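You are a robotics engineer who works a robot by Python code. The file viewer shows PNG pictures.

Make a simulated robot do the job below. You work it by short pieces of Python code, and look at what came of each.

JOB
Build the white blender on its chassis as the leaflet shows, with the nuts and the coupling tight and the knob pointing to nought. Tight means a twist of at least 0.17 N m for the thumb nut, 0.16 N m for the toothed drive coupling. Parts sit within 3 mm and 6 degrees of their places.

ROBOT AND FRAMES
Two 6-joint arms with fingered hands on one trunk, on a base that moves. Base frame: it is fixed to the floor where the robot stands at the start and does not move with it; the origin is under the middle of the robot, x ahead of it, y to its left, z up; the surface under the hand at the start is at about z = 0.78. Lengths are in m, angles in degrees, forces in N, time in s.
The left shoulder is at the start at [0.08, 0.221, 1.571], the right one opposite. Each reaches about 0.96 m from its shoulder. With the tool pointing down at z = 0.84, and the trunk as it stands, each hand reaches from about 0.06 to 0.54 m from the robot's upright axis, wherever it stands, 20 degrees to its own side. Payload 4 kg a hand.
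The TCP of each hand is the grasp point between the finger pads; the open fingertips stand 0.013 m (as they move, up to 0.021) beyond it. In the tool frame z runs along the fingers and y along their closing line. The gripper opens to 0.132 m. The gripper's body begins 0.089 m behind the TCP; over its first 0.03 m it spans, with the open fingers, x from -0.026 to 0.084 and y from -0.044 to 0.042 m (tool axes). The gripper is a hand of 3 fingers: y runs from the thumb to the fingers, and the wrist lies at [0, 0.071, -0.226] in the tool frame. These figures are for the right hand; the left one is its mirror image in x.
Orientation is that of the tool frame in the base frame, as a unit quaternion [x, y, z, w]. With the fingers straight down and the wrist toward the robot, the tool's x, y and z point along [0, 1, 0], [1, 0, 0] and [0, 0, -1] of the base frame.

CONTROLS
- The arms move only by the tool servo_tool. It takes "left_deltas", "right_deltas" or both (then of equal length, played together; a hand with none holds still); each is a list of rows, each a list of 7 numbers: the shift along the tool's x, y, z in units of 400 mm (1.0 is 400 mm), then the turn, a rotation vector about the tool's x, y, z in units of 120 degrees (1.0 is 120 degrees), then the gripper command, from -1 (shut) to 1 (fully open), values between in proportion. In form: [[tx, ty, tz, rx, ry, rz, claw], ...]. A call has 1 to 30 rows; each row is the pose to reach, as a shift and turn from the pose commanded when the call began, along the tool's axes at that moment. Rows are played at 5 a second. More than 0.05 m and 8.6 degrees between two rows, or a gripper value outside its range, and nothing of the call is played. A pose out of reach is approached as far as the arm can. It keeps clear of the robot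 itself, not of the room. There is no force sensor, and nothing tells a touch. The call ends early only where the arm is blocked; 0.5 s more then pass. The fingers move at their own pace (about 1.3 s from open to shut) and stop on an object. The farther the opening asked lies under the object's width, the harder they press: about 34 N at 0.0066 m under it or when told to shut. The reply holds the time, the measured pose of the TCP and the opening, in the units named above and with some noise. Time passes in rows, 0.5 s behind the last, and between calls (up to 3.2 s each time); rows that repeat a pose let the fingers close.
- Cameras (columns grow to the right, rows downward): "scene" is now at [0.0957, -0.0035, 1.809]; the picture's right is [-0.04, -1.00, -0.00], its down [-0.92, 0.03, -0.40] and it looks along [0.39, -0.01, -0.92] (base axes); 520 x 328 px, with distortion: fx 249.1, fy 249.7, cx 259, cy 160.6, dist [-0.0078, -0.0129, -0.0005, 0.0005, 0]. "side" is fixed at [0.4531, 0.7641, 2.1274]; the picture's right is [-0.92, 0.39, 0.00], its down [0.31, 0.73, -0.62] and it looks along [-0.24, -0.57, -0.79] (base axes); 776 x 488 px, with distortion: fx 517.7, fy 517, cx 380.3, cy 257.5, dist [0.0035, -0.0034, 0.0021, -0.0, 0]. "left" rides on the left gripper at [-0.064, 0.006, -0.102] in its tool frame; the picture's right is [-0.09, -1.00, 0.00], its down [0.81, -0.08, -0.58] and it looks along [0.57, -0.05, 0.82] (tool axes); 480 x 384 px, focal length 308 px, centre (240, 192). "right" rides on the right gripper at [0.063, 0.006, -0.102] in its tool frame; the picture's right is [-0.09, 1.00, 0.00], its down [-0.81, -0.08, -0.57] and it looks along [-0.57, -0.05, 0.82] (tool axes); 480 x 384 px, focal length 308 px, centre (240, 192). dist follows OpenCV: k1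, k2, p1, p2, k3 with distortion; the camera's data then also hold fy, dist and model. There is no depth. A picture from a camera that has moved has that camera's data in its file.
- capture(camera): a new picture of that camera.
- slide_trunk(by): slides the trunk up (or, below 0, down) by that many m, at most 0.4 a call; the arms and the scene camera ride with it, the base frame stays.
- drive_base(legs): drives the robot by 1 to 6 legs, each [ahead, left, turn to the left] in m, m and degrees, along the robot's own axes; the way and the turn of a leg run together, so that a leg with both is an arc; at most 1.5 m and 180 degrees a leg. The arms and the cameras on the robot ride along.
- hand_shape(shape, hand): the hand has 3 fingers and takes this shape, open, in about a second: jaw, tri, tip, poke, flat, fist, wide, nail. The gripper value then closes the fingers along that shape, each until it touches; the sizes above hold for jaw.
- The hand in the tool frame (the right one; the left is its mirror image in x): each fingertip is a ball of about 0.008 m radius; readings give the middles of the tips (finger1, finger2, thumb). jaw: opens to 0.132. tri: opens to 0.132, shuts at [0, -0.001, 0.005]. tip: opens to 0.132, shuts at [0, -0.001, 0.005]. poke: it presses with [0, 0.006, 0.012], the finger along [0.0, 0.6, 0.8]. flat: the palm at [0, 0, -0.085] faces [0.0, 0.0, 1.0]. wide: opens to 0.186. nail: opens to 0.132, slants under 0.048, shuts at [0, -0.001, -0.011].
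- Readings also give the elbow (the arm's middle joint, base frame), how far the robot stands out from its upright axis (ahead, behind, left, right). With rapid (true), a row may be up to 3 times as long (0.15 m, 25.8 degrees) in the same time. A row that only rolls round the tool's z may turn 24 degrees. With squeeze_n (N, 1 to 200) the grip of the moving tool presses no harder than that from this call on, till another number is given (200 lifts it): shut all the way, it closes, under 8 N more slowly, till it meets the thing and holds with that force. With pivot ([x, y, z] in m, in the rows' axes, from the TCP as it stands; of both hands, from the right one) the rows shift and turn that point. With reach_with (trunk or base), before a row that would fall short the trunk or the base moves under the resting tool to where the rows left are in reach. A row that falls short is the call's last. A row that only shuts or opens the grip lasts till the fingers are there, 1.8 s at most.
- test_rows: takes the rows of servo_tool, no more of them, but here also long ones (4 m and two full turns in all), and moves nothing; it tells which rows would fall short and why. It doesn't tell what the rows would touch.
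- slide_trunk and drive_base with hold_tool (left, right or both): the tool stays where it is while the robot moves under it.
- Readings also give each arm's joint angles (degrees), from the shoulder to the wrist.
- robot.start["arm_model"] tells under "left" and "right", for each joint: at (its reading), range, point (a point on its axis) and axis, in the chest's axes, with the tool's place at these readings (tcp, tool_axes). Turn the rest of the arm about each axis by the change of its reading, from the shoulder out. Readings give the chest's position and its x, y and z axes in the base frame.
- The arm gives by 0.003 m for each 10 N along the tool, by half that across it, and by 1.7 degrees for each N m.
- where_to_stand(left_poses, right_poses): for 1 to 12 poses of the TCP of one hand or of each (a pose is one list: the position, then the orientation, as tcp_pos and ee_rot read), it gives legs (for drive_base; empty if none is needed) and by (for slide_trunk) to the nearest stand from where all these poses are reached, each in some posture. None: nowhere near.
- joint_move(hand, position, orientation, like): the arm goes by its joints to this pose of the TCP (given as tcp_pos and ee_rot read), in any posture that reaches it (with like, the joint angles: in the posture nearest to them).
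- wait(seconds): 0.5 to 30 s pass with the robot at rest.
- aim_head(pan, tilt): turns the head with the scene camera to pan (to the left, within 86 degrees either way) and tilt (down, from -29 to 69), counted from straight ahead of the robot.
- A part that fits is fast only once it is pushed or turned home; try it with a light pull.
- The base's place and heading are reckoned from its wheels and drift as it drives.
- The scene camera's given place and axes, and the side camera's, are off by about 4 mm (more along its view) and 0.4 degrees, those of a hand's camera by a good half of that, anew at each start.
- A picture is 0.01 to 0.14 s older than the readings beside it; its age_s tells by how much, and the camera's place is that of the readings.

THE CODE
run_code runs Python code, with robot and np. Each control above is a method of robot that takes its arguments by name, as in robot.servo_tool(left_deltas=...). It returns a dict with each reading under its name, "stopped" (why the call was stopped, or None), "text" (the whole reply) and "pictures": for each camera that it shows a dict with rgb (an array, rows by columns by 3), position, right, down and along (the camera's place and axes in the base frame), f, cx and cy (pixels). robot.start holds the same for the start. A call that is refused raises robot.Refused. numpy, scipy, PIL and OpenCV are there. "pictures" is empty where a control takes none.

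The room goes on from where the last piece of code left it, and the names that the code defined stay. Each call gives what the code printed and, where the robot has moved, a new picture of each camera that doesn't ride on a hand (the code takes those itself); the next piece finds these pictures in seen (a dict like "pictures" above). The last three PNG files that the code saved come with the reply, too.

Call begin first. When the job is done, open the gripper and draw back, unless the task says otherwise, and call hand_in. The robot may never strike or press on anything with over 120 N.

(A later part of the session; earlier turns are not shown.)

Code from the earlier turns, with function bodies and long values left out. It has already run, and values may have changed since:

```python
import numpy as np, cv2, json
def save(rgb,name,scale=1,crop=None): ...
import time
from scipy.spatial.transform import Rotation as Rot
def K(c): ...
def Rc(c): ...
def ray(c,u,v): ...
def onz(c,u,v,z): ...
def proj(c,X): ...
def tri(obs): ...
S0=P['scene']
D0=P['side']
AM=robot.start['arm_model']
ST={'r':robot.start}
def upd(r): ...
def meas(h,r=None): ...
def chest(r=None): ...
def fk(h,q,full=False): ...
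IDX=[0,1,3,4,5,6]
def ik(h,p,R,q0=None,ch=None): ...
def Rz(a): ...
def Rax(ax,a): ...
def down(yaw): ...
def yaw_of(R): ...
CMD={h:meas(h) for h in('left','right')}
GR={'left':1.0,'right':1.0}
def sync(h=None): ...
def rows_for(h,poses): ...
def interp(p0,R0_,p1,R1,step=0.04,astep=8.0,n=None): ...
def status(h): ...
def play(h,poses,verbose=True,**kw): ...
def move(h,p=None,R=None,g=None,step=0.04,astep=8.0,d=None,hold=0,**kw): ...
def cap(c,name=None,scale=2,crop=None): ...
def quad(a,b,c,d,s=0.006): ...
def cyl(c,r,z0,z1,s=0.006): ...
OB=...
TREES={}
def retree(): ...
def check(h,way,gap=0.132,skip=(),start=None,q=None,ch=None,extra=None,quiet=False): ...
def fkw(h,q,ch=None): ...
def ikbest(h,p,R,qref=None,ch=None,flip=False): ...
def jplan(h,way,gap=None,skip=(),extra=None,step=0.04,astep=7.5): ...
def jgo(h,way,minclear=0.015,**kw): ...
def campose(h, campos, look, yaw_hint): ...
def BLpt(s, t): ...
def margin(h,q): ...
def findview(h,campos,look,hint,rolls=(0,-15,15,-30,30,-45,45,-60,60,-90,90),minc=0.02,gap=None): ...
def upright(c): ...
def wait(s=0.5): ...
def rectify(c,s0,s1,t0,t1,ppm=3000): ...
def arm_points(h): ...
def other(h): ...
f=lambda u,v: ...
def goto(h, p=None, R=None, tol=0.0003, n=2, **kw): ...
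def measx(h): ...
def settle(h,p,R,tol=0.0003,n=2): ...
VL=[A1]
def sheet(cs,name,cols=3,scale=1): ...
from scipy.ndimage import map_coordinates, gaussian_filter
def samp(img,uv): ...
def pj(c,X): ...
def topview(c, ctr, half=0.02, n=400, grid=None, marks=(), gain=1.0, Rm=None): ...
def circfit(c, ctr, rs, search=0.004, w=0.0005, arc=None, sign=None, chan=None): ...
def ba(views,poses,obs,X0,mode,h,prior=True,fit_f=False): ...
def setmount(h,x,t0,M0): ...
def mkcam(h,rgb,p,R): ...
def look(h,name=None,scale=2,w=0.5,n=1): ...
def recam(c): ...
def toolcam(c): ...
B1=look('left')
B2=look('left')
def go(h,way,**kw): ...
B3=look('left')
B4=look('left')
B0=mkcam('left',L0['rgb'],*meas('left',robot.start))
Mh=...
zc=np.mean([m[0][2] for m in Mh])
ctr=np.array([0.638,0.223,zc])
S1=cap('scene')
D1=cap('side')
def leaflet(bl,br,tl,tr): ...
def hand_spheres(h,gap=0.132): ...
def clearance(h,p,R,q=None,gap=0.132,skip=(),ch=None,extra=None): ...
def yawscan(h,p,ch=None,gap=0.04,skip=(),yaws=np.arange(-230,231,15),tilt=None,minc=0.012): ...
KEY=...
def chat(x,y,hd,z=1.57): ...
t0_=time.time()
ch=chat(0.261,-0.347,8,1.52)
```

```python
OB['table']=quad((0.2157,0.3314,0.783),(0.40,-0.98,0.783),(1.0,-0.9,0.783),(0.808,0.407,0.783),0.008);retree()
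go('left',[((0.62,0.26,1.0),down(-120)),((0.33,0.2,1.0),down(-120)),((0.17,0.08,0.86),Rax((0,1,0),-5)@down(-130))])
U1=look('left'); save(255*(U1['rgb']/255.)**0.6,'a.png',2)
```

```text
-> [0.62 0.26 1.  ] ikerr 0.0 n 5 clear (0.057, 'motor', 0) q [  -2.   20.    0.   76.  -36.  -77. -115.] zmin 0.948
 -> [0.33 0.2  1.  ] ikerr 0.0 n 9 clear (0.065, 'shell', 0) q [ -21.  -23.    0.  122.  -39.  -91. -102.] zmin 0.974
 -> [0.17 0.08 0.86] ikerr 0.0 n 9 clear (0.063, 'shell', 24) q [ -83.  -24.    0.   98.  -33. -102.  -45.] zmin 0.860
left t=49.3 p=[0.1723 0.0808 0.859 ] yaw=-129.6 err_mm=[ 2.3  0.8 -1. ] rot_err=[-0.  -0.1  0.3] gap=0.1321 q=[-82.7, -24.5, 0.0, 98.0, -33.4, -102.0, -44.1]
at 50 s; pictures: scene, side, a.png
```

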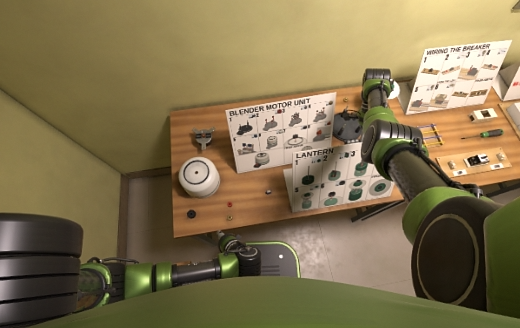

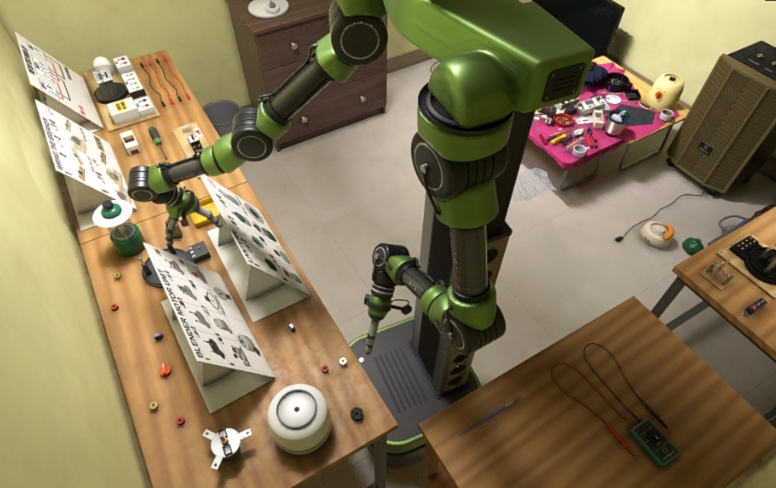

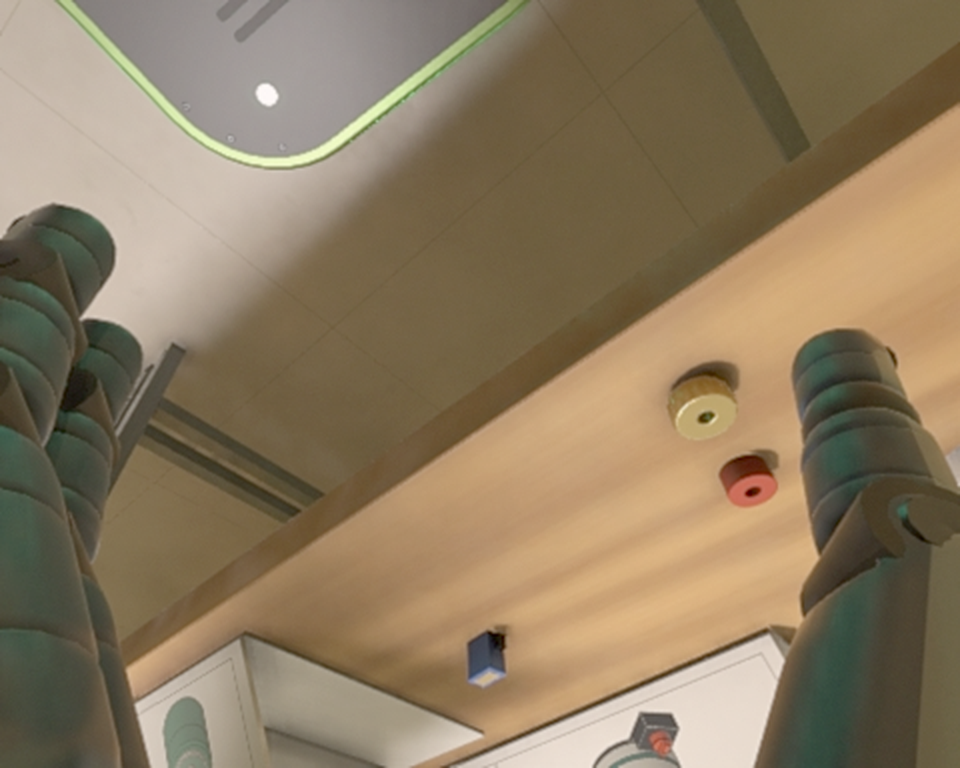

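```python
UV=Rz(8)
def uv(p): return (UV.T@np.array(p,float))
for px in [(250,195),(400,82),(150,250)]: print(uv(onz(U1,*px,0.2)),uv(onz(U1,*px,0.0)))
print('leg',uv(onz(U1,92,174,0)),uv(onz(U1,84,172,0)),'stretcher',uv(onz(U1,160,246,0.15)),uv(onz(U1,348,0,0.15)))
def stand(u,v,hd,z): p=UV@[u,v,0];return chat(p[0],p[1],hd,z)
for st in [(0.25,-0.38,8,1.58),(0.25,-0.25,8,1.58),(0.25,-0.08,8,1.58)]:
    print('==',st);ch=stand(*st)
    for k,p in KEY.items():
        for h in('left','right'):
            if h=='right' and p[1]>-0.05 and st[1]<-0.3: continue
            if h=='left' and p[1]<-0.3 and st[1]>-0.3: continue
            s=yawscan(h,p,ch,skip=(k,'table'))
            if s: print(k,h,s)
```

```text
[ 0.6478 -0.2668  0.2   ] [ 0.7854 -0.3638  0.    ]
[0.6284 0.2484 0.2   ] [0.761  0.2875 0.    ]
[ 0.5923 -0.7031  0.2   ] [ 0.7153 -0.9153  0.    ]
leg [ 0.2975 -0.7232  0.    ] [ 0.2727 -0.736  -0.    ] stretcher [ 0.6353 -0.7105  0.15  ] [0.3963 0.2457 0.15  ]
== (0.25, -0.38, 8, 1.58)
B right -140(24) -125(20) -110(24) -95(24) -80(24) -65(24) -50(24) -35(24)
C right -95(18) -80(21) -65(17) -50(13)
b2 left 55(20) 70(17)
knob left -65(19) -50(25) 55(15) 70(30) 85(15)
n2 left -110(18)
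g2 left -65(33)
motor left -35(17) -20(34) -5(55) 100(81) 115(72) 130(64) 145(59) 160(58) 175(60) 190(58) 205(41) 220(23)
shell left -95(43) -80(48) -65(57) -50(67) -35(77) -20(88) -5(97) 10(97) 25(91) 40(91) 55(98) 70(91) 85(90) 100(93) 115(102) 130(102) 145(97) 160(91) 175(81) 190(70) 205(61) 220(51)
coup left -80(30) -65(25) -50(18) -35(15) -20(17) -5(17) 10(16) 25(14) 130(25) 145(22) 160(18) 175(18) 190(22) 205(29) 220(30)
n1 left 10(24) 25(35) 40(45) 55(54) 70(61) 85(59) 100(48) 115(42) 130(42)
g1 left -5(18) 10(29) 25(34) 40(35) 55(36) 70(34) 85(32) 100(17) 175(25) 190(23)
== (0.25, -0.25, 8, 1.58)
knob left 70(30) 85(16)
n2 left -110(25)
g2 left -65(27) 85(29) 100(18)
motor left -140(23) -35(19) -20(34) -5(49) 10(62) 25(66) 40(73) 55(82) 70(83) 85(83) 100(81) 115(72) 130(64) 145(59) 160(58) 175(60) 190(58) 205(41)
shell left -110(102) -95(111) -80(105) -65(93) -50(85) -35(84) -20(89) -5(100) 10(97) 25(91) 100(93) 115(102) 130(114) 145(108) 160(103) 175(101) 190(102) 205(95) 220(91)
coup left -80(30) -65(25) -50(18) -35(15) -20(17) -5(17) 10(16) 25(14) 130(25) 145(22) 160(18) 175(18) 190(22) 205(29) 220(30)
n1 left -35(23) -20(38) -5(46) 10(54) 25(58) 40(65) 55(69) 70(73) 85(59) 100(48)
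g1 left -80(48) -65(48) -50(48) -35(48) -20(47) -5(43) 10(37) 25(34) 40(35) 55(36) 70(34) 85(32) 100(17)
b1 left -215(39) -170(34) -155(27) -140(20) 25(26) 40(39) 55(39) 70(39) 85(39) 100(39) 115(39)
== (0.25, -0.08, 8, 1.58)
b2 right -20(14) 40(16) 55(20) 70(18)
knob right -65(17) -50(25)
g2 left 85(29) 100(29) 115(22)
motor left -155(41) -140(23) -50(22) -35(38) -20(54) -5(60) 10(62) 25(66) 40(73) 55(82) 70(83) 85(83) 100(81) 115(72) 130(64) 145(59) 160(58) 175(60)
motor right 205(41) 220(23)
shell left -155(106) -140(113) -125(122) -110(116) -95(112) -80(105) -65(93) -50(85) -35(84) -20(89) -5(100) 40(91) 55(98) 70(91) 85(90) 100(93) 115(102) 130(114) 145(108) 160(103) 175(101) 190(102)
shell right -65(18) -50(28) -35(40) -20(52) -5(62) 160(56) 175(41) 190(31) 205(25) 220(15)
coup left -80(30) -65(25) -50(18) -35(15) -20(17) -5(17) 10(16) 25(14) 130(25)
n1 left -80(88) -65(88) -50(88) -35(86) -20(82) -5(76) 10(71) 25(68) 40(67) 55(69) 70(73)
n1 right 55(18) 70(21) 85(22) 100(21) 115(18)
g1 left -125(37) -110(40) -95(46) -80(48) -65(48) -50(48) -35(48) -20(47) -5(43) 10(37) 25(34) 40(35) 55(36) 70(34) 85(32) 100(17)
g1 right 40(17) 55(24) 70(26) 85(26) 100(24) 115(20) 130(14)
b1 left -230(39) -215(39) -200(39) -185(37) -170(34) -155(27) -140(20) 25(26) 40(39) 55(39) 70(39) 85(39) 100(39)
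at 50 s; pictures: none, as the robot has not moved
```

```python
def rotm(a,th):
    a=np.array(a,float);a/=np.linalg.norm(a);Kx=np.array([[0,-a[2],a[1]],[a[2],0,-a[0]],[-a[1],a[0],0]]);th=np.asarray(th)[...,None,None]
    return np.eye(3)+np.sin(th)*Kx+(1-np.cos(th))*(Kx@Kx)
def fkv(h,Q):
    m=AM[h];Q=np.atleast_2d(Q);n=len(Q);R=np.tile(np.eye(3),(n,1,1));t=np.zeros((n,3));pts=[]
    for i in range(7):
        p=np.array(m['point'][i]);pts.append(R@p+t)
        if i==2: continue
        Ri=rotm(m['axis'][i],np.radians(Q[:,i]-m['at'][i]));t=t+np.einsum('nij,nj->ni',R,p-Ri@p);R=R@Ri
    return R@np.array(m['tcp'])+t,R@Rot.from_matrix(np.array(m['tool_axes']).T).as_matrix(),np.stack(pts,1)
def ang(a,u,v):
    a=np.array(a,float)/np.linalg.norm(a);u=u-(u@a)[...,None]*a;v=v-(v@a)[...,None]*a
    return np.arctan2(np.cross(u,v)@a,(u*v).sum(-1))
wrap=lambda x:(x+180)%360-180
def ikv(h,Pl,Rl):
    # chest-frame poses -> joint angles (usual wrist branch), ok mask, joint margin
    m=AM[h];pt=np.array(m['point']);ax=np.array(m['axis']);at=np.array(m['at']);A0=Rot.from_matrix(np.array(m['tool_axes']).T).as_matrix()
    w=A0.T@(pt[5]-np.array(m['tcp']));W=Pl+Rl@w;n=len(W)
    t1=ang(ax[0],np.tile(pt[5]-pt[0],(n,1)),W-pt[0]);R1=rotm(ax[0],t1);W1=np.einsum('nji,nj->ni',R1,W-pt[0])+pt[0]
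    a=pt[3]-pt[1];b=pt[5]-pt[3];la,lb=np.linalg.norm(a),np.linalg.norm(b);d=np.linalg.norm(W1-pt[1],axis=1)
    c=(d*d-la*la-lb*lb)/(2*la*lb);ok=np.abs(c)<1;t4=np.arccos(np.clip(c,-1,1))-ang(ax[3],a,b);R4=rotm(ax[3],t4)
    t2=ang(ax[1],a+R4@b,W1-pt[1]);R2=rotm(ax[1],t2);Rw=np.swapaxes(R1@R2@R4,1,2)@Rl@A0.T
    a5,a6,a7=[x/np.linalg.norm(x) for x in ax[4:7]];v=Rw@a7
    f0=ang(a6,a5,a7);t6=np.sign(f0)*np.arccos(np.clip(v@a5,-1,1))-f0;R6=rotm(a6,t6)
    t5=ang(a5,R6@a7,v);R5=rotm(a5,t5);R7=np.swapaxes(R5@R6,1,2)@Rw;t7=ang(a7,np.tile(a6,(n,1)),R7@a6)
    Q=wrap(at+np.degrees(np.stack([t1,t2,0*t1,t4,t5,t6,t7],1)));rg=np.array(m['range'])[IDX]
    mg=np.minimum(Q[:,IDX]-rg[:,0],rg[:,1]-Q[:,IDX]);mg[:,2]=np.minimum(mg[:,2],Q[:,3]-15)
    return Q,ok,np.where(ok,mg.min(1),-99)
for h in('left','right'):
    Q=np.array([[10,20,0,70,30,-80,100],[-40,0,0,100,-35,-50,-150.]]);T,A,_=fkv(h,Q);print(ikv(h,T,A))
ARMR=np.r_[.075,.07,.06,.055,.05,.045,.045,.05,.055,.06,np.full(6,0.065)]
def armpts(pts): 
    t=np.linspace(0,1,10)[None,:,None];s=np.linspace(0,1,7)[None,:6,None]
    return np.concatenate([pts[:,3:4]*(1-t)+pts[:,5:6]*t,pts[:,1:2]*(1-s)+pts[:,3:4]*s],1)
from scipy.ndimage import distance_transform_edt
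GO=np.array([-0.1,-1.0,0.7]);GS=0.005;GN=(240,340,140)
def mkgrid(keys):
    occ=np.ones(GN,bool);X=np.vstack([OB[k] for k in keys]);I=np.round((X-GO)/GS).astype(int);I=I[((I>=0)&(I<GN)).all(1)];occ[tuple(I.T)]=False
    return (distance_transform_edt(occ)*GS).astype(np.float32)
GRID=mkgrid(['BL','LA','wall','lantern'])
def gd(X): return map_coordinates(GRID,((X.reshape(-1,3)-GO)/GS).T,order=1,mode='nearest').reshape(X.shape[:-1])
def evalposes(h,P_,R_,ch,gap=0.04):
    cp,cR=ch;Q,ok,mg=ikv(h,(P_-cp)@cR,cR.T@R_);H=hand_spheres(h,gap)
    ch_=(gd(np.einsum('nij,kj->nki',R_,H[:,:3])+P_[:,None])-H[:,3]).min(1)
    ca=(gd(armpts(fkv(h,Q)[2])@cR.T+cp)-ARMR).min(1)
    return Q,mg,np.minimum(ch_,ca)
YS=np.arange(-180,180,5.);RS=np.array([down(y) for y in YS])
def yawok(h,p,ch,gap=0.04,minc=0.015,minm=4,lift=0.03):
    good=np.ones(len(YS),bool);C=np.full(len(YS),9.)
    for dz in (0,lift):
        Q,mg,c=evalposes(h,np.tile(np.array(p)+[0,0,dz],(len(YS),1)),RS,ch,gap);good&=(mg>minm)&(c>minc);C=np.minimum(C,c)
    return good,C
def runs(good):
    if good.all(): return [(-180,180)]
    k=np.argmin(good);g=np.roll(good,-k);out=[];i=0
    while i<len(g):
        if g[i]:
            j=i
            while j+1<len(g) and g[j+1]: j+=1
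            a=int(wrap(YS[(i+k)%len(g)]));out.append((a,a+5*(j-i)));i=j
        i+=1
    return out
STANDS=[(u,v,hd,z) for u in(0.15,0.2,0.25) for v in(-0.40,-0.32,-0.24,-0.16,-0.08) for hd in(8,) for z in(1.42,1.47,1.52,1.57)]
t0_=time.time();RES={}
for st in STANDS:
    for h in('left','right'):
        for k,p in KEY.items(): RES[st,h,k]=yawok(h,p,stand(*st))
print(time.time()-t0_)
def width(g): return max([b-a+5 for a,b in runs(g)],default=0)
for h in('left','right'):
    for k in KEY:
        best=sorted(STANDS,key=lambda st:-width(RES[st,h,k][0]))[:2]
        print(h,k,[(st,runs(RES[st,h,k][0])) for st in best if RES[st,h,k][0].any()])
```

```text
(array([[   9.9943,   19.9835,    0.    ,   70.0238,   29.9985,  -80.0035,  100.0087],
       [ -40.0076,   -0.0044,    0.    ,   99.9914,  -35.0127,  -49.9936, -149.9822]]), array([ True,  True]), array([34.9965, 22.0178]))
(array([[  10.0029,   20.0328,    0.    ,   69.9591,   30.0012,  -79.9944,   99.9933],
       [ -39.9873,    0.0107,    0.    ,  100.0145,  -34.9771,  -50.0135, -150.0322]]), array([ True,  True]), array([35.0056, 21.9678]))
13.995717763900757
left A [((0.2, -0.4, 8, 1.57), [(-145, -65), (-5, 15), (125, 135)]), ((0.2, -0.32, 8, 1.52), [(-145, -80), (-5, 15), (125, 125)])]
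left B [((0.2, -0.4, 8, 1.52), [(-10, 125), (145, 285)]), ((0.25, -0.4, 8, 1.57), [(0, 125), (140, 265)])]
left C [((0.25, -0.4, 8, 1.52), [(0, 70), (155, 285)]), ((0.15, -0.4, 8, 1.47), [(45, 70), (135, 140), (160, 255)])]
left ctr [((0.25, -0.4, 8, 1.57), [(-10, 60), (120, 130), (150, 290)]), ((0.2, -0.4, 8, 1.52), [(5, 55), (120, 135), (155, 280)])]
left ctrhi [((0.2, -0.4, 8, 1.57), [(15, 130), (155, 275)]), ((0.2, -0.32, 8, 1.52), [(5, 125), (150, 270)])]
left knobT [((0.25, -0.4, 8, 1.57), [(-60, 85)]), ((0.25, -0.32, 8, 1.52), [(-45, 75)])]
left g3 []
left n3 [((0.25, -0.4, 8, 1.47), [(165, 195)]), ((0.2, -0.4, 8, 1.42), [(-175, -165)])]
left b2 [((0.25, -0.4, 8, 1.57), [(40, 65)]), ((0.25, -0.32, 8, 1.57), [(50, 65)])]
left knob [((0.25, -0.4, 8, 1.57), [(-60, -40), (60, 75)]), ((0.25, -0.32, 8, 1.57), [(-65, -45), (60, 70)])]
left n2 [((0.25, -0.32, 8, 1.57), [(-105, -90)]), ((0.25, -0.4, 8, 1.57), [(-100, -90)])]
left g2 [((0.25, -0.08, 8, 1.42), [(65, 120)]), ((0.25, -0.08, 8, 1.47), [(65, 120)])]
left motor [((0.25, -0.32, 8, 1.57), [(-30, 215)]), ((0.2, -0.24, 8, 1.57), [(-140, -135), (-40, 200)])]
left shell [((0.15, -0.4, 8, 1.57), [(-110, 30), (90, 235)]), ((0.2, -0.4, 8, 1.57), [(-105, 25), (110, 240)])]
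left coup [((0.2, -0.08, 8, 1.57), [(-180, 180)]), ((0.15, -0.08, 8, 1.57), [(-135, 215)])]
left n1 [((0.15, -0.24, 8, 1.57), [(-180, 180)]), ((0.15, -0.16, 8, 1.57), [(-180, 180)])]
left g1 [((0.2, -0.24, 8, 1.57), [(-180, 180)]), ((0.2, -0.16, 8, 1.57), [(-180, 180)])]
left b1 [((0.2, -0.4, 8, 1.57), [(30, 225)]), ((0.2, -0.32, 8, 1.57), [(30, 225)])]
right A [((0.15, -0.08, 8, 1.57), [(125, 150), (170, 300)]), ((0.15, -0.32, 8, 1.57), [(-155, -35), (125, 185)])]
right B [((0.15, -0.08, 8, 1.57), [(-20, 140), (160, 320)]), ((0.15, -0.16, 8, 1.57), [(25, 150), (170, 300)])]
right C [((0.15, -0.32, 8, 1.57), [(-160, -5), (25, 95), (135, 180)]), ((0.15, -0.24, 8, 1.57), [(-170, -30), (30, 95), (135, 170)])]
right ctr [((0.15, -0.08, 8, 1.57), [(10, 65), (120, 150), (170, 310)]), ((0.15, -0.16, 8, 1.57), [(25, 65), (120, 160), (175, 310)])]
right ctrhi [((0.15, -0.08, 8, 1.57), [(40, 150), (170, 280)]), ((0.2, -0.08, 8, 1.57), [(40, 145), (165, 270)])]
right knobT [((0.15, -0.08, 8, 1.57), [(-70, -55), (-10, 65)]), ((0.25, -0.08, 8, 1.57), [(-5, 70)])]
right g3 []
right n3 [((0.2, -0.32, 8, 1.52), [(90, 130)]), ((0.2, -0.24, 8, 1.52), [(90, 130)])]
right b2 [((0.25, -0.08, 8, 1.57), [(-45, -30), (40, 65)]), ((0.2, -0.16, 8, 1.52), [(-30, -30), (45, 60)])]
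right knob [((0.25, -0.08, 8, 1.57), [(-60, -40), (85, 90)]), ((0.25, -0.24, 8, 1.52), [(-50, -40)])]
right n2 [((0.25, -0.08, 8, 1.52), [(130, 130)])]
right g2 [((0.25, -0.08, 8, 1.52), [(-60, -50)]), ((0.2, -0.08, 8, 1.47), [(-50, -50)])]
right motor [((0.15, -0.08, 8, 1.42), [(145, 220)]), ((0.2, -0.08, 8, 1.47), [(145, 220)])]
right shell [((0.2, -0.08, 8, 1.52), [(-95, 35), (115, 245)]), ((0.25, -0.08, 8, 1.52), [(-90, 40), (120, 250)])]
right coup [((0.15, -0.08, 8, 1.42), [(-85, 35), (135, 255)]), ((0.2, -0.08, 8, 1.42), [(-80, 35), (145, 260)])]
right n1 [((0.15, -0.08, 8, 1.57), [(-85, 260)]), ((0.2, -0.08, 8, 1.57), [(-80, 265)])]
right g1 [((0.15, -0.08, 8, 1.57), [(-95, 250)]), ((0.2, -0.16, 8, 1.52), [(-85, 260)])]
right b1 [((0.15, -0.24, 8, 1.57), [(-140, -135), (35, 145)]), ((0.2, -0.24, 8, 1.57), [(-140, -135), (40, 145)])]
at 50 s; pictures: none, as the robot has not moved
```

```python
save(S1['rgb'],'a.png',8,(100,140,200,200))
print('wall/floor',[uv(onz(S1,u,v,z)) for u,v,z in((150,172.5,0.08),(150,178,0.0))])
print('B2 skirting',uv(onz(B2,(1560-816)/1.7,108/1.7,0.08)),uv(onz(B2,(1560-816)/1.7,108/1.7,0.1)),uv(onz(B2,(1560-816)/1.7,80/1.7,0.0)))
print('table back',uv(onz(B2,(1465-816)/1.7,398/1.7,0.783)),uv(onz(B3,400/1.7,648/1.7,0.783)),uv(onz(B4,(1090-816)/1.7,645/1.7,0.783)))
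for u,v in((0.22,-0.38),(0.25,-0.36)):
  print('====',u,v)
  for h in('left','right'):
    for k,p in KEY.items():
        o=[(z,runs(yawok(h,p,stand(u,v,8,z),minc=0.012 if k!='g3' else 0.004)[0])) for z in(1.47,1.52,1.55,1.58)]
        o=[x for x in o if x[1]]
        if o: print(h,k,str(o).replace(', ',','))
```

```text
wall/floor [array([0.8732, 0.6685, 0.08  ]), array([0.8636, 0.7004, 0.    ])]
B2 skirting [0.8918 0.711  0.08  ] [0.885  0.7001 0.1   ] [0.8663 0.7469 0.    ]
table back [0.8566 0.2908 0.783 ] [ 0.8631 -0.3884  0.783 ] [ 0.8641 -0.4657  0.783 ]
==== 0.22 -0.38
left A [(1.52,[(-145,-100),(120,130)]),(1.55,[(-145,-85),(5,20),(120,130)]),(1.58,[(-145,20),(120,130)])]
left B [(1.47,[(-155,-110),(20,50)]),(1.52,[(-10,125),(145,275)]),(1.55,[(20,125),(145,250)]),(1.58,[(45,125),(145,225)])]
left C [(1.47,[(-155,-90),(20,60)]),(1.52,[(35,85),(130,135),(155,255)]),(1.55,[(55,90),(130,135),(155,235)]),(1.58,[(75,100),(130,135),(155,215)])]
left ctr [(1.47,[(-130,-105),(25,45)]),(1.52,[(0,60),(115,130),(150,280)]),(1.55,[(15,65),(115,130),(150,265)]),(1.58,[(40,70),(115,130),(150,240)])]
left ctrhi [(1.47,[(-165,-125),(40,45)]),(1.52,[(30,130),(150,250)]),(1.55,[(20,130),(150,260)]),(1.58,[(0,130),(150,280)])]
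left knobT [(1.52,[(-5,55)]),(1.55,[(-65,85)]),(1.58,[(0,90)])]
left b2 [(1.52,[(-35,-25),(35,45)]),(1.55,[(45,65)]),(1.58,[(75,80)])]
left knob [(1.52,[(-40,-40)]),(1.55,[(-60,-40),(55,75)]),(1.58,[(-75,-75),(85,90)])]
left n2 [(1.55,[(-100,-95)])]
left g2 [(1.52,[(-50,-45),(85,90)]),(1.55,[(-65,-60)])]
left motor [(1.47,[(110,215)]),(1.52,[(-20,10),(85,215)]),(1.55,[(-30,0),(90,215)]),(1.58,[(-45,-30),(120,220)])]
left shell [(1.47,[(-100,-10),(150,240)]),(1.52,[(-100,5),(135,240)]),(1.55,[(-100,15),(125,240)]),(1.58,[(-100,30),(110,240)])]
left coup [(1.47,[(-80,25),(155,260)]),(1.52,[(-80,50),(135,260)]),(1.55,[(-80,265)]),(1.58,[(-80,265)])]
left n1 [(1.47,[(-115,-90),(-75,30)]),(1.52,[(-115,-90),(-75,45),(150,155)]),(1.55,[(-115,-90),(-75,60),(135,155)]),(1.58,[(-115,-90),(-75,155)])]
left g1 [(1.47,[(-90,15),(155,255)]),(1.52,[(-90,30),(135,255)]),(1.55,[(-90,45),(120,255)]),(1.58,[(-90,255)])]
left b1 [(1.47,[(-135,-130),(115,215)]),(1.52,[(-135,-130),(90,215)]),(1.55,[(-135,-130),(60,215)]),(1.58,[(-135,-130),(30,215)])]
right A [(1.52,[(-140,-45),(120,200)]),(1.55,[(-140,-35),(120,200)]),(1.58,[(-145,-35),(120,200)])]
right B [(1.52,[(-155,-60),(85,175)]),(1.55,[(-160,-50),(75,185)]),(1.58,[(-160,-40),(65,185)])]
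right C [(1.52,[(-150,-50),(85,100),(130,190)]),(1.55,[(-150,-40),(75,100),(130,190)]),(1.58,[(-155,-25),(60,100),(130,190)])]
right ctr [(1.52,[(-150,-50),(115,190)]),(1.55,[(-150,-40),(115,190)]),(1.58,[(-150,-30),(70,70),(115,190)])]
right ctrhi [(1.47,[(-150,-75),(115,185)]),(1.52,[(-150,-65),(105,190)]),(1.55,[(-150,-60),(100,190)]),(1.58,[(-150,-50),(90,190)])]
right knobT [(1.55,[(-30,-25)]),(1.58,[(-55,-10),(60,75)])]
right g3 [(1.47,[(110,125)]),(1.52,[(135,155)])]
right n3 [(1.47,[(90,95)]),(1.52,[(90,135)]),(1.55,[(105,135)]),(1.58,[(135,135)])]
right b2 [(1.47,[(-30,-25)])]
right b1 [(1.47,[(-140,-130),(130,145)]),(1.52,[(-140,-130)]),(1.55,[(-140,-130)]),(1.58,[(-140,-130)])]
==== 0.25 -0.36
left A [(1.52,[(-145,-105),(15,15),(120,125)]),(1.55,[(-145,-90),(5,20),(120,125)]),(1.58,[(-145,-55),(-35,20),(120,125)])]
left B [(1.47,[(-150,-115),(15,45)]),(1.52,[(-15,120),(140,275)]),(1.55,[(15,120),(140,245)]),(1.58,[(40,120),(140,220)])]
left C [(1.47,[(-150,-95),(20,60)]),(1.52,[(25,85),(150,260)]),(1.55,[(45,90),(130,130),(150,235)]),(1.58,[(65,100),(130,130),(150,215)])]
left ctr [(1.47,[(-130,-110),(25,35)]),(1.52,[(0,55),(115,125),(145,270)]),(1.55,[(5,60),(115,125),(145,265)]),(1.58,[(30,70),(115,125),(145,240)])]
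left ctrhi [(1.47,[(-130,-125),(40,40)]),(1.52,[(25,125),(145,245)]),(1.55,[(15,125),(145,255)]),(1.58,[(0,125),(145,270)])]
left knobT [(1.52,[(-10,65)]),(1.55,[(-65,90)]),(1.58,[(0,95)])]
left g3 [(1.47,[(-135,-135)])]
left n3 [(1.47,[(155,170)])]
left b2 [(1.55,[(-35,-25),(35,55)]),(1.58,[(55,75)])]
left knob [(1.55,[(-55,-40),(55,65)]),(1.58,[(-70,-50),(55,80)])]
left n2 [(1.55,[(-95,-90)]),(1.58,[(-110,-100)])]
left g2 [(1.52,[(65,70)]),(1.55,[(-55,-45),(80,90)]),(1.58,[(-70,-65)])]
left motor [(1.47,[(115,215)]),(1.52,[(-15,-5),(95,215)]),(1.55,[(-25,20),(75,215)]),(1.58,[(-35,10),(80,220)])]
left shell [(1.47,[(-100,-10),(150,240)]),(1.52,[(-100,5),(140,240)]),(1.55,[(-100,15),(130,240)]),(1.58,[(-100,25),(120,245)])]
left coup [(1.47,[(-75,30),(160,265)]),(1.52,[(-75,50),(140,265)]),(1.55,[(-75,75),(120,265)]),(1.58,[(-75,270)])]
left n1 [(1.47,[(-80,-80),(-65,35)]),(1.52,[(-80,-80),(-65,55)]),(1.55,[(-80,-80),(-70,70)]),(1.58,[(-80,-80),(-70,125)])]
left g1 [(1.47,[(-155,-95),(-80,20),(160,195)]),(1.52,[(-150,-95),(-85,40),(145,195)]),(1.55,[(-150,-95),(-85,55),(125,195)]),(1.58,[(-150,-95),(-85,190)])]
left b1 [(1.47,[(-130,-130),(120,160)]),(1.52,[(-130,-130),(80,160)]),(1.55,[(-130,-130),(30,160)]),(1.58,[(-130,-130),(30,160)])]
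right A [(1.52,[(-145,-45),(120,195)]),(1.55,[(-145,-40),(120,200)]),(1.58,[(-145,-35),(120,200)])]
right B [(1.52,[(-160,-65),(80,180)]),(1.55,[(-160,-55),(75,180)]),(1.58,[(-165,-45),(65,180)])]
right C [(1.52,[(-155,-55),(85,100),(130,185)]),(1.55,[(-155,-45),(75,100),(130,185)]),(1.58,[(-155,-30),(65,100),(130,185)])]
right ctr [(1.52,[(-155,-55),(115,185)]),(1.55,[(-155,-45),(115,190)]),(1.58,[(-155,-35),(70,70),(115,190)])]
right ctrhi [(1.47,[(-150,-80),(115,185)]),(1.52,[(-150,-70),(105,185)]),(1.55,[(-155,-65),(95,185)]),(1.58,[(-155,-55),(90,185)])]
right knobT [(1.55,[(-30,-25)]),(1.58,[(-55,-10),(55,75)])]
right g3 [(1.52,[(110,150)]),(1.55,[(130,155)])]
right n3 [(1.52,[(90,135)]),(1.55,[(90,135)]),(1.58,[(105,135)])]
right b2 [(1.52,[(-40,-30)]),(1.55,[(-60,-55)])]
right knob [(1.47,[(-60,-55)])]
right b1 [(1.47,[(-140,-130),(145,145)]),(1.52,[(-140,-130),(40,45),(140,145)]),(1.55,[(-140,-130)]),(1.58,[(-140,-130)])]
at 50 s; pictures: a.png
```

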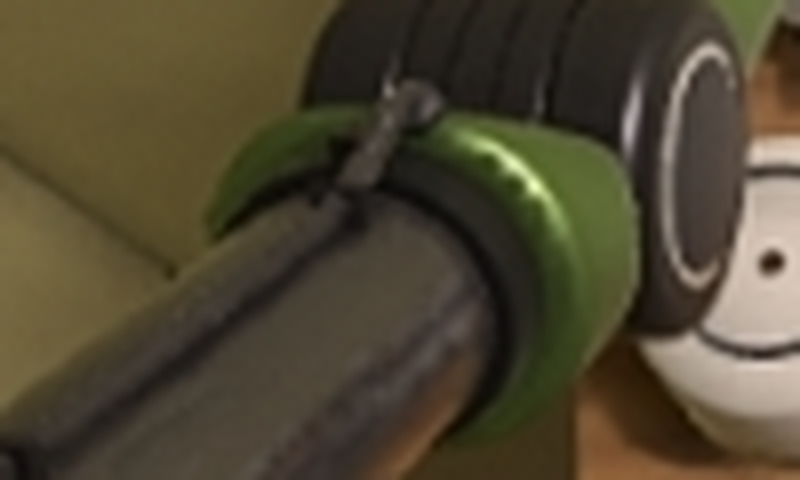

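```python
WT=[np.eye(3),np.zeros(3)]   # map frame from reading frame: X_map = WT[0]@X + WT[1]
def tomap(X): return X@WT[0].T+WT[1]
def frommap(X): return (np.array(X,float)-WT[1])@WT[0]
ZT=0.783
CYL={'shell':((0.45,0.231),0.076,0.895),'motor':((0.638,0.222),0.068,0.89),'chassis':((0.6985,-0.439),0.075,0.88),'box':((0.585,-0.455),0.04,0.82),'batt':((0.66,-0.58),0.03,0.85)}
def arm_spheres(h):
    p,R=meas(h);H=hand_spheres(h,ST['r'][h+'_finger_gap']);cp,cR=chest()
    return np.vstack([H[:,:3]@R.T+p,armpts(fkv(h,np.array([ST['r'][h+'_joint angles']]))[2])[0]@cR.T+cp]),np.r_[H[:,3],ARMR]
def clear_q(h,Q,gap,skip=(),extra=None,oth=None,detail=False,ch=None):
    cp,cR=ch or chest();T,A,pts=fkv(h,Q);H=hand_spheres(h,gap)
    if extra is not None: H=np.vstack([H,extra])
    Xc=np.concatenate([np.einsum('nij,kj->nki',A,H[:,:3])+T[:,None],armpts(pts)],1);rad=np.r_[H[:,3],ARMR];X=Xc@cR.T+cp;Xm=tomap(X)
    D={'fixed':gd(Xm)-rad}
    if 'table' not in skip: D['table']=Xm[...,2]-ZT-0.012-rad
    for k,(c,r,zt) in CYL.items():
        if k in skip: continue
        a=np.linalg.norm(Xm[...,:2]-c,axis=-1)-r;b=Xm[...,2]-zt;D[k]=np.hypot(np.maximum(a,0),np.maximum(b,0))+np.minimum(np.maximum(a,b),0)-rad
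    nh=len(H)+10
    e=np.stack([np.abs(Xc[:,:nh,0]+0.14)-0.10,np.abs(Xc[:,:nh,1])-0.14],-1);D['column']=np.linalg.norm(np.maximum(e,0),axis=-1)-rad[:nh]-0.02
    e=np.stack([Xc[:,:len(H),0]-0.17,np.abs(Xc[:,:len(H),1])-0.3,-0.1-Xc[:,:len(H),2]],-1);D['chest']=np.linalg.norm(np.maximum(e,0),axis=-1)-rad[:len(H)]-0.02
    if oth is not None and 'arm' not in skip: D['arm']=(np.linalg.norm(X[:,:,None]-oth[0][None,None],axis=-1)-oth[1]).min(-1)-rad-0.01
    if detail:
        k=min(D,key=lambda k:D[k].min());return round(float(D[k].min()),3),k,tuple(int(i) for i in np.unravel_index(D[k].argmin(),D[k].shape))
    return np.min([d.min(1) for d in D.values()],0)
def ik1(h,p,R,ch=None):
    cp,cR=ch or chest();Q,ok,mg=ikv(h,((np.array(p,float)-cp)@cR)[None],(cR.T@R)[None]);return Q[0],mg[0]
OTH={'left':'right','right':'left'}
HELD={'left':None,'right':None}
def plan(h,p,R,minc=0.025,skip=(),gap=None,maxtilt=60,seed=0,iters=400):
    gap=ST['r'][h+'_finger_gap'] if gap is None else gap; oth=arm_spheres(OTH[h]); oth=(oth[0][::2],oth[1][::2]+0.004);ex=HELD[h]
    qa,ma=ik1(h,*CMD[h]);qb,mb=ik1(h,p,R)
    if mb<1: raise RuntimeError(f'goal out of reach {mb} {qb}')
    ca,cb=clear_q(h,np.array([qa,qb]),gap,skip,ex,oth)
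    if cb<0.004: raise RuntimeError(f'goal not clear {clear_q(h,qb[None],gap,skip,ex,oth,True)}')
    def free(a,b):
        n=int(np.abs(b-a).dot([1,1,0,.6,.4,.4,.3])/1.5)+2;Q=np.linspace(a,b,n);c=clear_q(h,Q,gap,skip,ex,oth)
        W=np.array([1,1,0,.6,.4,.4,.3]);need=np.minimum(minc,np.minimum(ca-0.003+0.001*(np.abs(Q-qa)@W),cb-0.003+0.001*(np.abs(Q-qb)@W)))
        return (c>need).all() and (-fkv(h,Q)[1][:,2,2]>np.cos(np.radians(maxtilt))).all()
    path=[qa,qb]
    if not free(qa,qb):
        rs=np.random.RandomState(seed);lo=np.minimum(qa,qb)-[25,25,0,25,40,30,40];hi=np.maximum(qa,qb)+[25,25,0,35,40,30,40];rg=np.array(AM[h]['range'])
        lo=np.maximum(lo,rg[:,0]+4);hi=np.minimum(hi,rg[:,1]-4);lo[2]=hi[2]=0;hi[5]=min(hi[5],-22);lo[3]=max(lo[3],22)
        W=np.array([1,1,0,.7,.4,.4,.25]);TA=[(qa,-1)];TB=[(qb,-1)];done=None
        for it in range(iters):
            T1,T2=(TA,TB) if it%2 else (TB,TA);x=rs.uniform(lo,hi)
            if it%3==0: x=np.clip(T1[rs.randint(len(T1))][0]+rs.randn(7)*[5,6,0,9,8,8,10],lo,hi)
            i=int(np.argmin([np.linalg.norm((n[0]-x)*W) for n in T1]));d=np.linalg.norm((T1[i][0]-x)*W);x=T1[i][0]+(x-T1[i][0])*min(1,25/d)
            if not free(T1[i][0],x): continue
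            T1.append((x,i));j=int(np.argmin([np.linalg.norm((n[0]-x)*W) for n in T2]))
            if free(x,T2[j][0]): done=(len(T1)-1,j) if T1 is TA else (j,len(T1)-1);break
        if done is None: raise RuntimeError('no path')
        def back(T,i):
            o=[]
            while i>=0:o.append(T[i][0]);i=T[i][1]
            return o
        path=back(TA,done[0])[::-1]+back(TB,done[1])
        for it in range(40):
            i,j=sorted(rs.randint(0,len(path)-1,2))
            if i==j: continue
            a=path[i]+(path[i+1]-path[i])*rs.rand();b=path[j]+(path[j+1]-path[j])*rs.rand()
            if free(a,b): path=path[:i+1]+[a,b]+path[j+1:]
    Q=np.vstack([np.linspace(a,b,int(np.abs(b-a).max()*3)+2)[1:] for a,b in zip(path[:-1],path[1:])]);cp,cR=chest();T,A,_=fkv(h,Q);T=T@cR.T+cp;A=cR@A
    poses=[];lp,lR=CMD[h]
    for i in range(len(Q)-1):
        if np.linalg.norm(T[i+1]-lp)>0.035 or np.degrees(np.arccos(np.clip((np.trace(A[i+1]@lR.T)-1)/2,-1,1)))>7.5:
            poses.append((T[i],Rot.from_matrix(A[i]).as_matrix(),GR[h]));lp,lR=T[i],A[i]
    poses.append((np.array(p,float),R,GR[h]))
    print(f'plan {h}: {len(poses)} rows, clear',clear_q(h,Q[::3],gap,skip,ex,oth,True),'goal q',np.round(qb),'max tilt %.0f'%np.degrees(np.arccos(np.clip(-A[:,2,2].max(),-1,1))))
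    return poses
def travel(h,p,R,fix=True,**kw):
    sync(h);poses=plan(h,p,R,**kw)
    for i in range(0,len(poses),10):   # re-base on the measured pose now and then
        play(h,poses[i:i+10],verbose=False)
        if i+10<len(poses):
            nxt=poses[i+10][0];pm,Rm=meas(h)
            if np.linalg.norm(nxt-pm)<0.048 and np.degrees(Rot.from_matrix(poses[i+10][1]@Rm.T).magnitude())<8.4: sync(h)
    if fix: print(settle(h,np.array(p,float),R,0.0005,1))
def park_pose(h):
    s=1 if h=='left' else -1;cp,cR=chest();hd=np.degrees(np.arctan2(cR[1,0],cR[0,0]))
    return np.r_[(cp+Rz(hd)@[0.36,s*0.36,0])[:2],1.13],Rz(hd+s*25)@Rax((0,1,0),-20)@down(-s*115)
for h in('left','right'):
    sync(h);print(ik1(h,*park_pose(h)));pp=plan(h,*park_pose(h));print(np.array([x[0] for x in pp]))
```

```text
(array([   9.276 ,  -21.3366,    0.    ,  138.8101,  -44.5298,  -89.3306, -103.6536]), np.float64(8.189879050248464))
Traceback (most recent call last):
  File "code27", line 83, in <module>
    sync(h);print(ik1(h,*park_pose(h)));pp=plan(h,*park_pose(h));print(np.array([x[0] for x in pp]))
                                           ~~~~^^^^^^^^^^^^^^^^^
  File "code27", line 35, in plan
    if cb<0.004: raise RuntimeError(f'goal not clear {clear_q(h,qb[None],gap,skip,ex,oth,True)}')
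                 ^^^^^^^^^^^^^^^^^^^^^^^^^^^^^^^^^^^^^^^^^^^^^^^^^^^^^^^^^^^^^^^^^^^^^^^^^^^^^^^^
RuntimeError: goal not clear (-0.028, 'column', (0, 45))
at 50 s; pictures: none, as the robot has not moved
```

```python
def park_pose(h):
    s=1 if h=='left' else -1;cp,cR=chest();hd=np.degrees(np.arctan2(cR[1,0],cR[0,0]))
    return np.r_[(cp+Rz(hd)@[0.44,s*0.33,0])[:2],1.12],Rz(hd+s*15)@Rax((0,1,0),-15)@down(-s*115)
import inspect
def clear_q(h,Q,gap,skip=(),extra=None,oth=None,detail=False,ch=None):
    cp,cR=ch or chest();T,A,pts=fkv(h,Q);H=hand_spheres(h,gap)
    if extra is not None: H=np.vstack([H,extra])
    Xc=np.concatenate([np.einsum('nij,kj->nki',A,H[:,:3])+T[:,None],armpts(pts)],1);rad=np.r_[H[:,3],ARMR];X=Xc@cR.T+cp;Xm=tomap(X)
    D={'fixed':gd(Xm)-rad}
    if 'table' not in skip: D['table']=Xm[...,2]-ZT-0.012-rad
    for k,(c,r,zt) in CYL.items():
        if k in skip: continue
        a=np.linalg.norm(Xm[...,:2]-c,axis=-1)-r;b=Xm[...,2]-zt;D[k]=np.hypot(np.maximum(a,0),np.maximum(b,0))+np.minimum(np.maximum(a,b),0)-rad
    nh=len(H)+10
    e=np.stack([np.abs(Xc[:,:nh,0]+0.14)-0.09,np.abs(Xc[:,:nh,1])-0.13],-1);D['column']=np.linalg.norm(np.maximum(e,0),axis=-1)-rad[:nh]+0.02
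    e=np.stack([Xc[:,:len(H),0]-0.17,np.abs(Xc[:,:len(H),1])-0.3,-0.1-Xc[:,:len(H),2]],-1);D['chest']=np.linalg.norm(np.maximum(e,0),axis=-1)-rad[:len(H)]-0.02
    if oth is not None and 'arm' not in skip: D['arm']=(np.linalg.norm(X[:,:,None]-oth[0][None,None],axis=-1)-oth[1]).min(-1)-rad-0.01
    if detail:
        k=min(D,key=lambda k:D[k].min());return round(float(D[k].min()),3),k,tuple(int(i) for i in np.unravel_index(D[k].argmin(),D[k].shape))
    return np.min([d.min(1) for d in D.values()],0)
for h in('left','right'):
    sync(h);print(ik1(h,*park_pose(h)));pp=plan(h,*park_pose(h));print(np.array([np.r_[x[0],yaw_of(x[1])] for x in pp]))
```

```text
(array([   4.5168,   -8.468 ,    0.    ,  128.036 ,  -41.0836,  -91.6938, -111.3594]), np.float64(18.964033079551427))
plan left: 16 rows, clear (0.046, 'table', (0, 0)) goal q [   5.   -8.    0.  128.  -41.  -92. -111.] max tilt 15
[[   0.1964    0.0645    0.8769 -126.6657]
 [   0.2239    0.0555    0.895  -124.2297]
 [   0.2521    0.0533    0.9128 -122.0922]
 [   0.2808    0.0569    0.9306 -120.1076]
 [   0.3085    0.0657    0.9483 -118.2443]
 [   0.3344    0.079     0.9656 -116.4752]
 [   0.3577    0.0958    0.9823 -114.78  ]
 [   0.3794    0.1167    0.9995 -113.0349]
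 [   0.3977    0.1397    1.016  -111.3366]
 [   0.4135    0.1658    1.0328 -109.5635]
 [   0.4257    0.1927    1.0486 -107.8306]
 [   0.435     0.2216    1.0647 -106.0142]
 [   0.4408    0.25      1.0798 -104.2479]
 [   0.4438    0.2796    1.0951 -102.4017]
 [   0.4437    0.3101    1.1104 -100.4742]
 [   0.442     0.3291    1.12    -99.2477]]
(array([   4.9643,   -8.4497,    0.    ,  127.9927,  -40.8508,  -91.4455, -111.622 ]), np.float64(19.00728079599463))
plan right: 18 rows, clear (0.033, 'fixed', (0, 33)) goal q [   5.   -8.    0.  128.  -41.  -91. -112.] max tilt 31
[[ 0.5969 -0.4067  0.9544  4.9486]
 [ 0.6187 -0.4086  0.9646 11.1418]
 [ 0.6386 -0.4096  0.9773 17.6913]
 [ 0.6563 -0.4099  0.9923 24.5833]
 [ 0.6718 -0.4095  1.0093 31.7464]
 [ 0.6848 -0.4087  1.028  39.0495]
 [ 0.6888 -0.4031  1.0451 46.6677]
 [ 0.6887 -0.397   1.063  53.6994]
 [ 0.6854 -0.3907  1.0833 60.4733]
 [ 0.6787 -0.3849  1.1053 66.5324]
 [ 0.6468 -0.3724  1.1013 71.7991]
 [ 0.615  -0.3621  1.0988 76.5052]
 [ 0.5817 -0.3531  1.0988 81.1845]
 [ 0.5488 -0.3458  1.101  85.604 ]
 [ 0.515  -0.3398  1.1055 90.0206]
 [ 0.4823 -0.3354  1.112  94.1969]
 [ 0.4489 -0.3321  1.1207 98.4304]
 [ 0.442  -0.3309  1.12   99.2477]]
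at 50 s; pictures: none, as the robot has not moved
```

```python
travel('left',*park_pose('left'),fix=False);travel('right',*park_pose('right'),fix=False)
r=wait();print(status('left'));print(status('right'));print(r['stands out'],r['chest position'],r['robot x, y, heading'])
Spre=cap('scene')
```

```text
plan left: 16 rows, clear (0.046, 'table', (0, 0)) goal q [   5.   -8.    0.  128.  -41.  -92. -111.] max tilt 15
plan right: 18 rows, clear (0.033, 'fixed', (0, 33)) goal q [   5.   -8.    0.  128.  -41.  -91. -112.] max tilt 31
left t=60.0 p=[0.4414 0.328  1.1217] yaw=-99.0 err_mm=[-0.6 -1.1  1.7] rot_err=[0.  0.1 0.3] gap=0.1321 q=[4.5, -9.3, 0.0, 129.1, -41.3, -91.9, -111.2]
right t=60.0 p=[ 0.4434 -0.3284  1.1215] yaw=99.4 err_mm=[0.8 2.3 1.5] rot_err=[-0.2 -0.1  0.2] gap=0.1322 q=[4.6, -8.9, 0.0, 128.9, -41.0, -91.6, -111.7]
[0.469, 0.29, 0.416, 0.416] [0.002, -0.0001, 1.5716] [0.0012, 0.0026, -0.0]
at 60 s; pictures: scene, side
```

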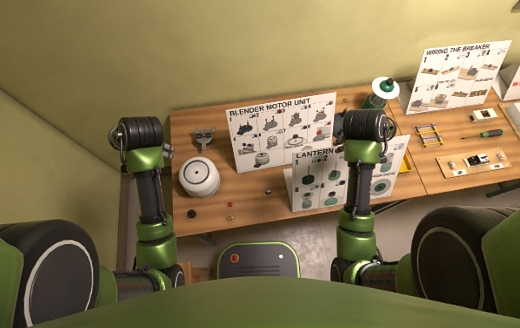

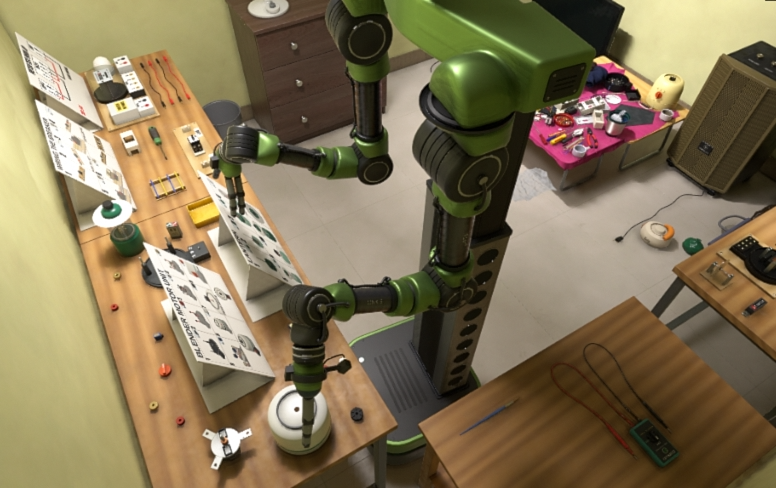

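```python
DREF=cap('side');SREF=cap('scene');sync()
def grip(h,g,hold=0,**kw):
    p,R=CMD[h];return play(h,[(p,R,g)]*(1+hold),verbose=False,**kw)
def shape(h,s):
    r=upd(robot.hand_shape(shape=s,hand=h));GR[h]=1.0;return r
ims=[]
for s in('tri','tip','nail','jaw'):
    r=shape('left',s);print(s,r['left_finger_gap'],r['left_fingertips'])
    for g in(-0.4,-0.7):
        r=grip('left',g);print('  ',g,r['left_finger_gap'],r['left_fingertips'],r['t'])
    ims.append(cap('left'))
sheet(ims,'a.png',2,1.3);print(status('left'))
```

```text
tri 0.1321 [[-0.0121, 0.0742, 0.0054], [0.0121, 0.0741, 0.0049], [0.0002, -0.0744, 0.0043]]
   -0.4 0.0392 [[-0.0122, 0.0279, 0.0048], [0.0115, 0.0285, 0.0051], [-0.0003, -0.0279, 0.0035]] 63.1
   -0.7 0.0207 [[-0.0122, 0.0177, 0.0051], [0.0121, 0.0173, 0.005], [-0.0004, -0.018, 0.0039]] 64.6
tip 0.1303 [[-0.0114, 0.0718, 0.0048], [0.0126, 0.0722, 0.0049], [-0.0001, -0.075, 0.0031]]
   -0.4 0.0383 [[-0.0118, 0.0266, 0.0053], [0.0115, 0.0266, 0.0049], [0.0003, -0.0278, 0.0045]] 67.6
   -0.7 0.0204 [[-0.0123, 0.017, 0.0058], [0.0131, 0.0176, 0.0044], [-0.0005, -0.0194, 0.0043]] 69.1
nail 0.1319 [[-0.0117, 0.0723, 0.0063], [0.0124, 0.0722, 0.0061], [0.0, -0.0738, 0.0049]]
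   -0.4 0.0388 [[-0.0117, 0.0279, -0.0098], [0.012, 0.0277, -0.0101], [-0.0001, -0.0286, -0.0119]] 72.2
   -0.7 0.019 [[-0.0126, 0.0155, -0.0114], [0.0112, 0.0161, -0.0116], [0.0005, -0.0165, -0.0132]] 73.3
jaw 0.1313 [[-0.0119, 0.0721, 0.0065], [0.0115, 0.0731, 0.0055], [0.0006, -0.0714, 0.0054]]
   -0.4 0.0392 [[-0.0118, 0.0278, 0.0051], [0.0118, 0.0268, 0.0049], [0.0001, -0.0279, 0.004]] 76.4
   -0.7 0.0198 [[-0.0115, 0.0163, 0.0043], [0.0118, 0.0168, 0.0053], [-0.0009, -0.0168, 0.0033]] 77.8
left t=77.8 p=[0.4416 0.328  1.1217] yaw=-99.0 err_mm=[0.2 0.  0. ] rot_err=[0. 0. 0.] gap=0.0198 q=[4.5, -9.3, 0.0, 129.1, -41.3, -91.9, -111.2]
at 78 s; pictures: scene, side, a.png
```

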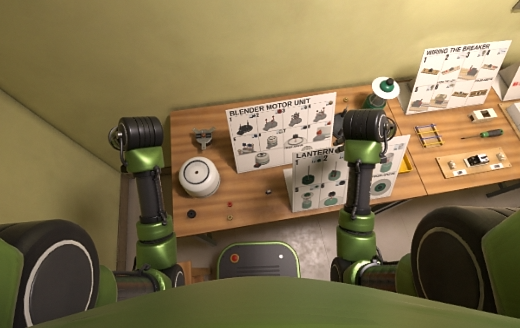

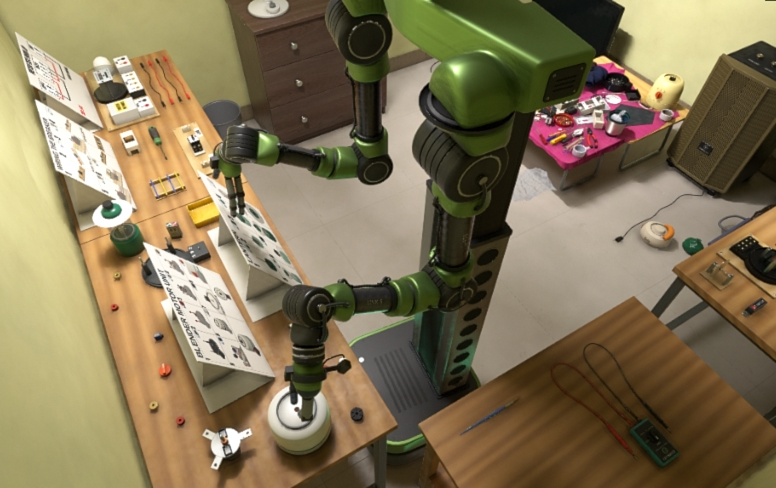

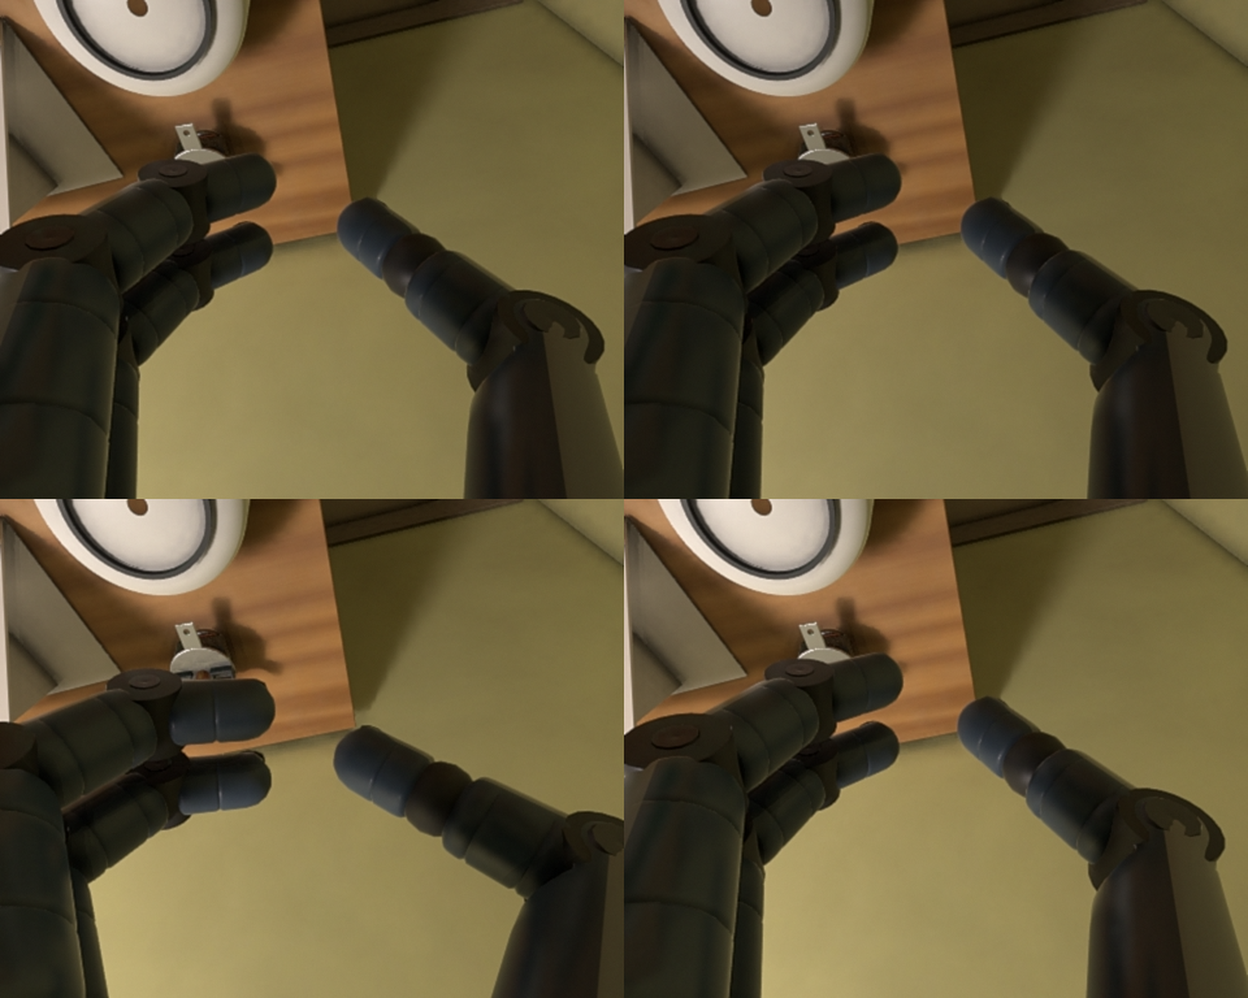

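```python
tc=mkcam('left',ims[3]['rgb'],np.zeros(3),np.eye(3))
def onx(c,u,v,x):
    w=ray(c,u,v);o=np.array(c['position']);return o+w*(x-o[0])/w[0]
print(onx(tc,144.6,131.5,-0.021),onx(tc,40.8,183.8,-0.023),onx(tc,423.8,241.5,-0.011))
tc0=mkcam('left',B2['rgb'],np.zeros(3),np.eye(3));print('open',onx(tc0,2,128,-0.021),onx(tc0,465,258,-0.011))
def hand_spheres(h,gap=0.132):
    s=1 if h=='right' else -1; L=[]
    def seg(a,b,r0,r1,n=4):
        for t in np.linspace(0,1,n): L.append(np.r_[np.array(a)*(1-t)+np.array(b)*t,r0*(1-t)+r1*t])
    yt=gap/2+0.008; yk=0.047+(yt-0.018)*0.45
    for x in(-0.012,0.012):
        seg((x,yt,0.005),(x,yk,-0.036),0.009,0.013); seg((x,yk,-0.036),(x,0.03,-0.1),0.013,0.014)
    seg((0,-yt,0.004),(0,-yk,-0.04),0.009,0.013); seg((0,-yk,-0.04),(0,-0.03,-0.1),0.013,0.014)
    seg((0,0,-0.125),(0,0.071,-0.226),0.042,0.063,5)
    seg((s*0.03,0.006,-0.11),(s*0.066,0.006,-0.108),0.022,0.024,3)
    return np.array(L)
def drive(legs):
    r=upd(robot.drive_base(legs=legs));sync();print(r['stopped'],r['robot x, y, heading'],r['chest position']);return r
r=drive([[0,-0.28,0],[0,0,8.5]])
```

```text
[-0.021   0.0302 -0.0147] [-0.023   0.0432 -0.0488] [-0.011  -0.0493 -0.0441]
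open [-0.021   0.0685 -0.0211] [-0.011  -0.0576 -0.0491]
None [-0.0011, -0.2707, 9.1] [0.0032, -0.2749, 1.5713]
at 81 s; pictures: scene, side
```

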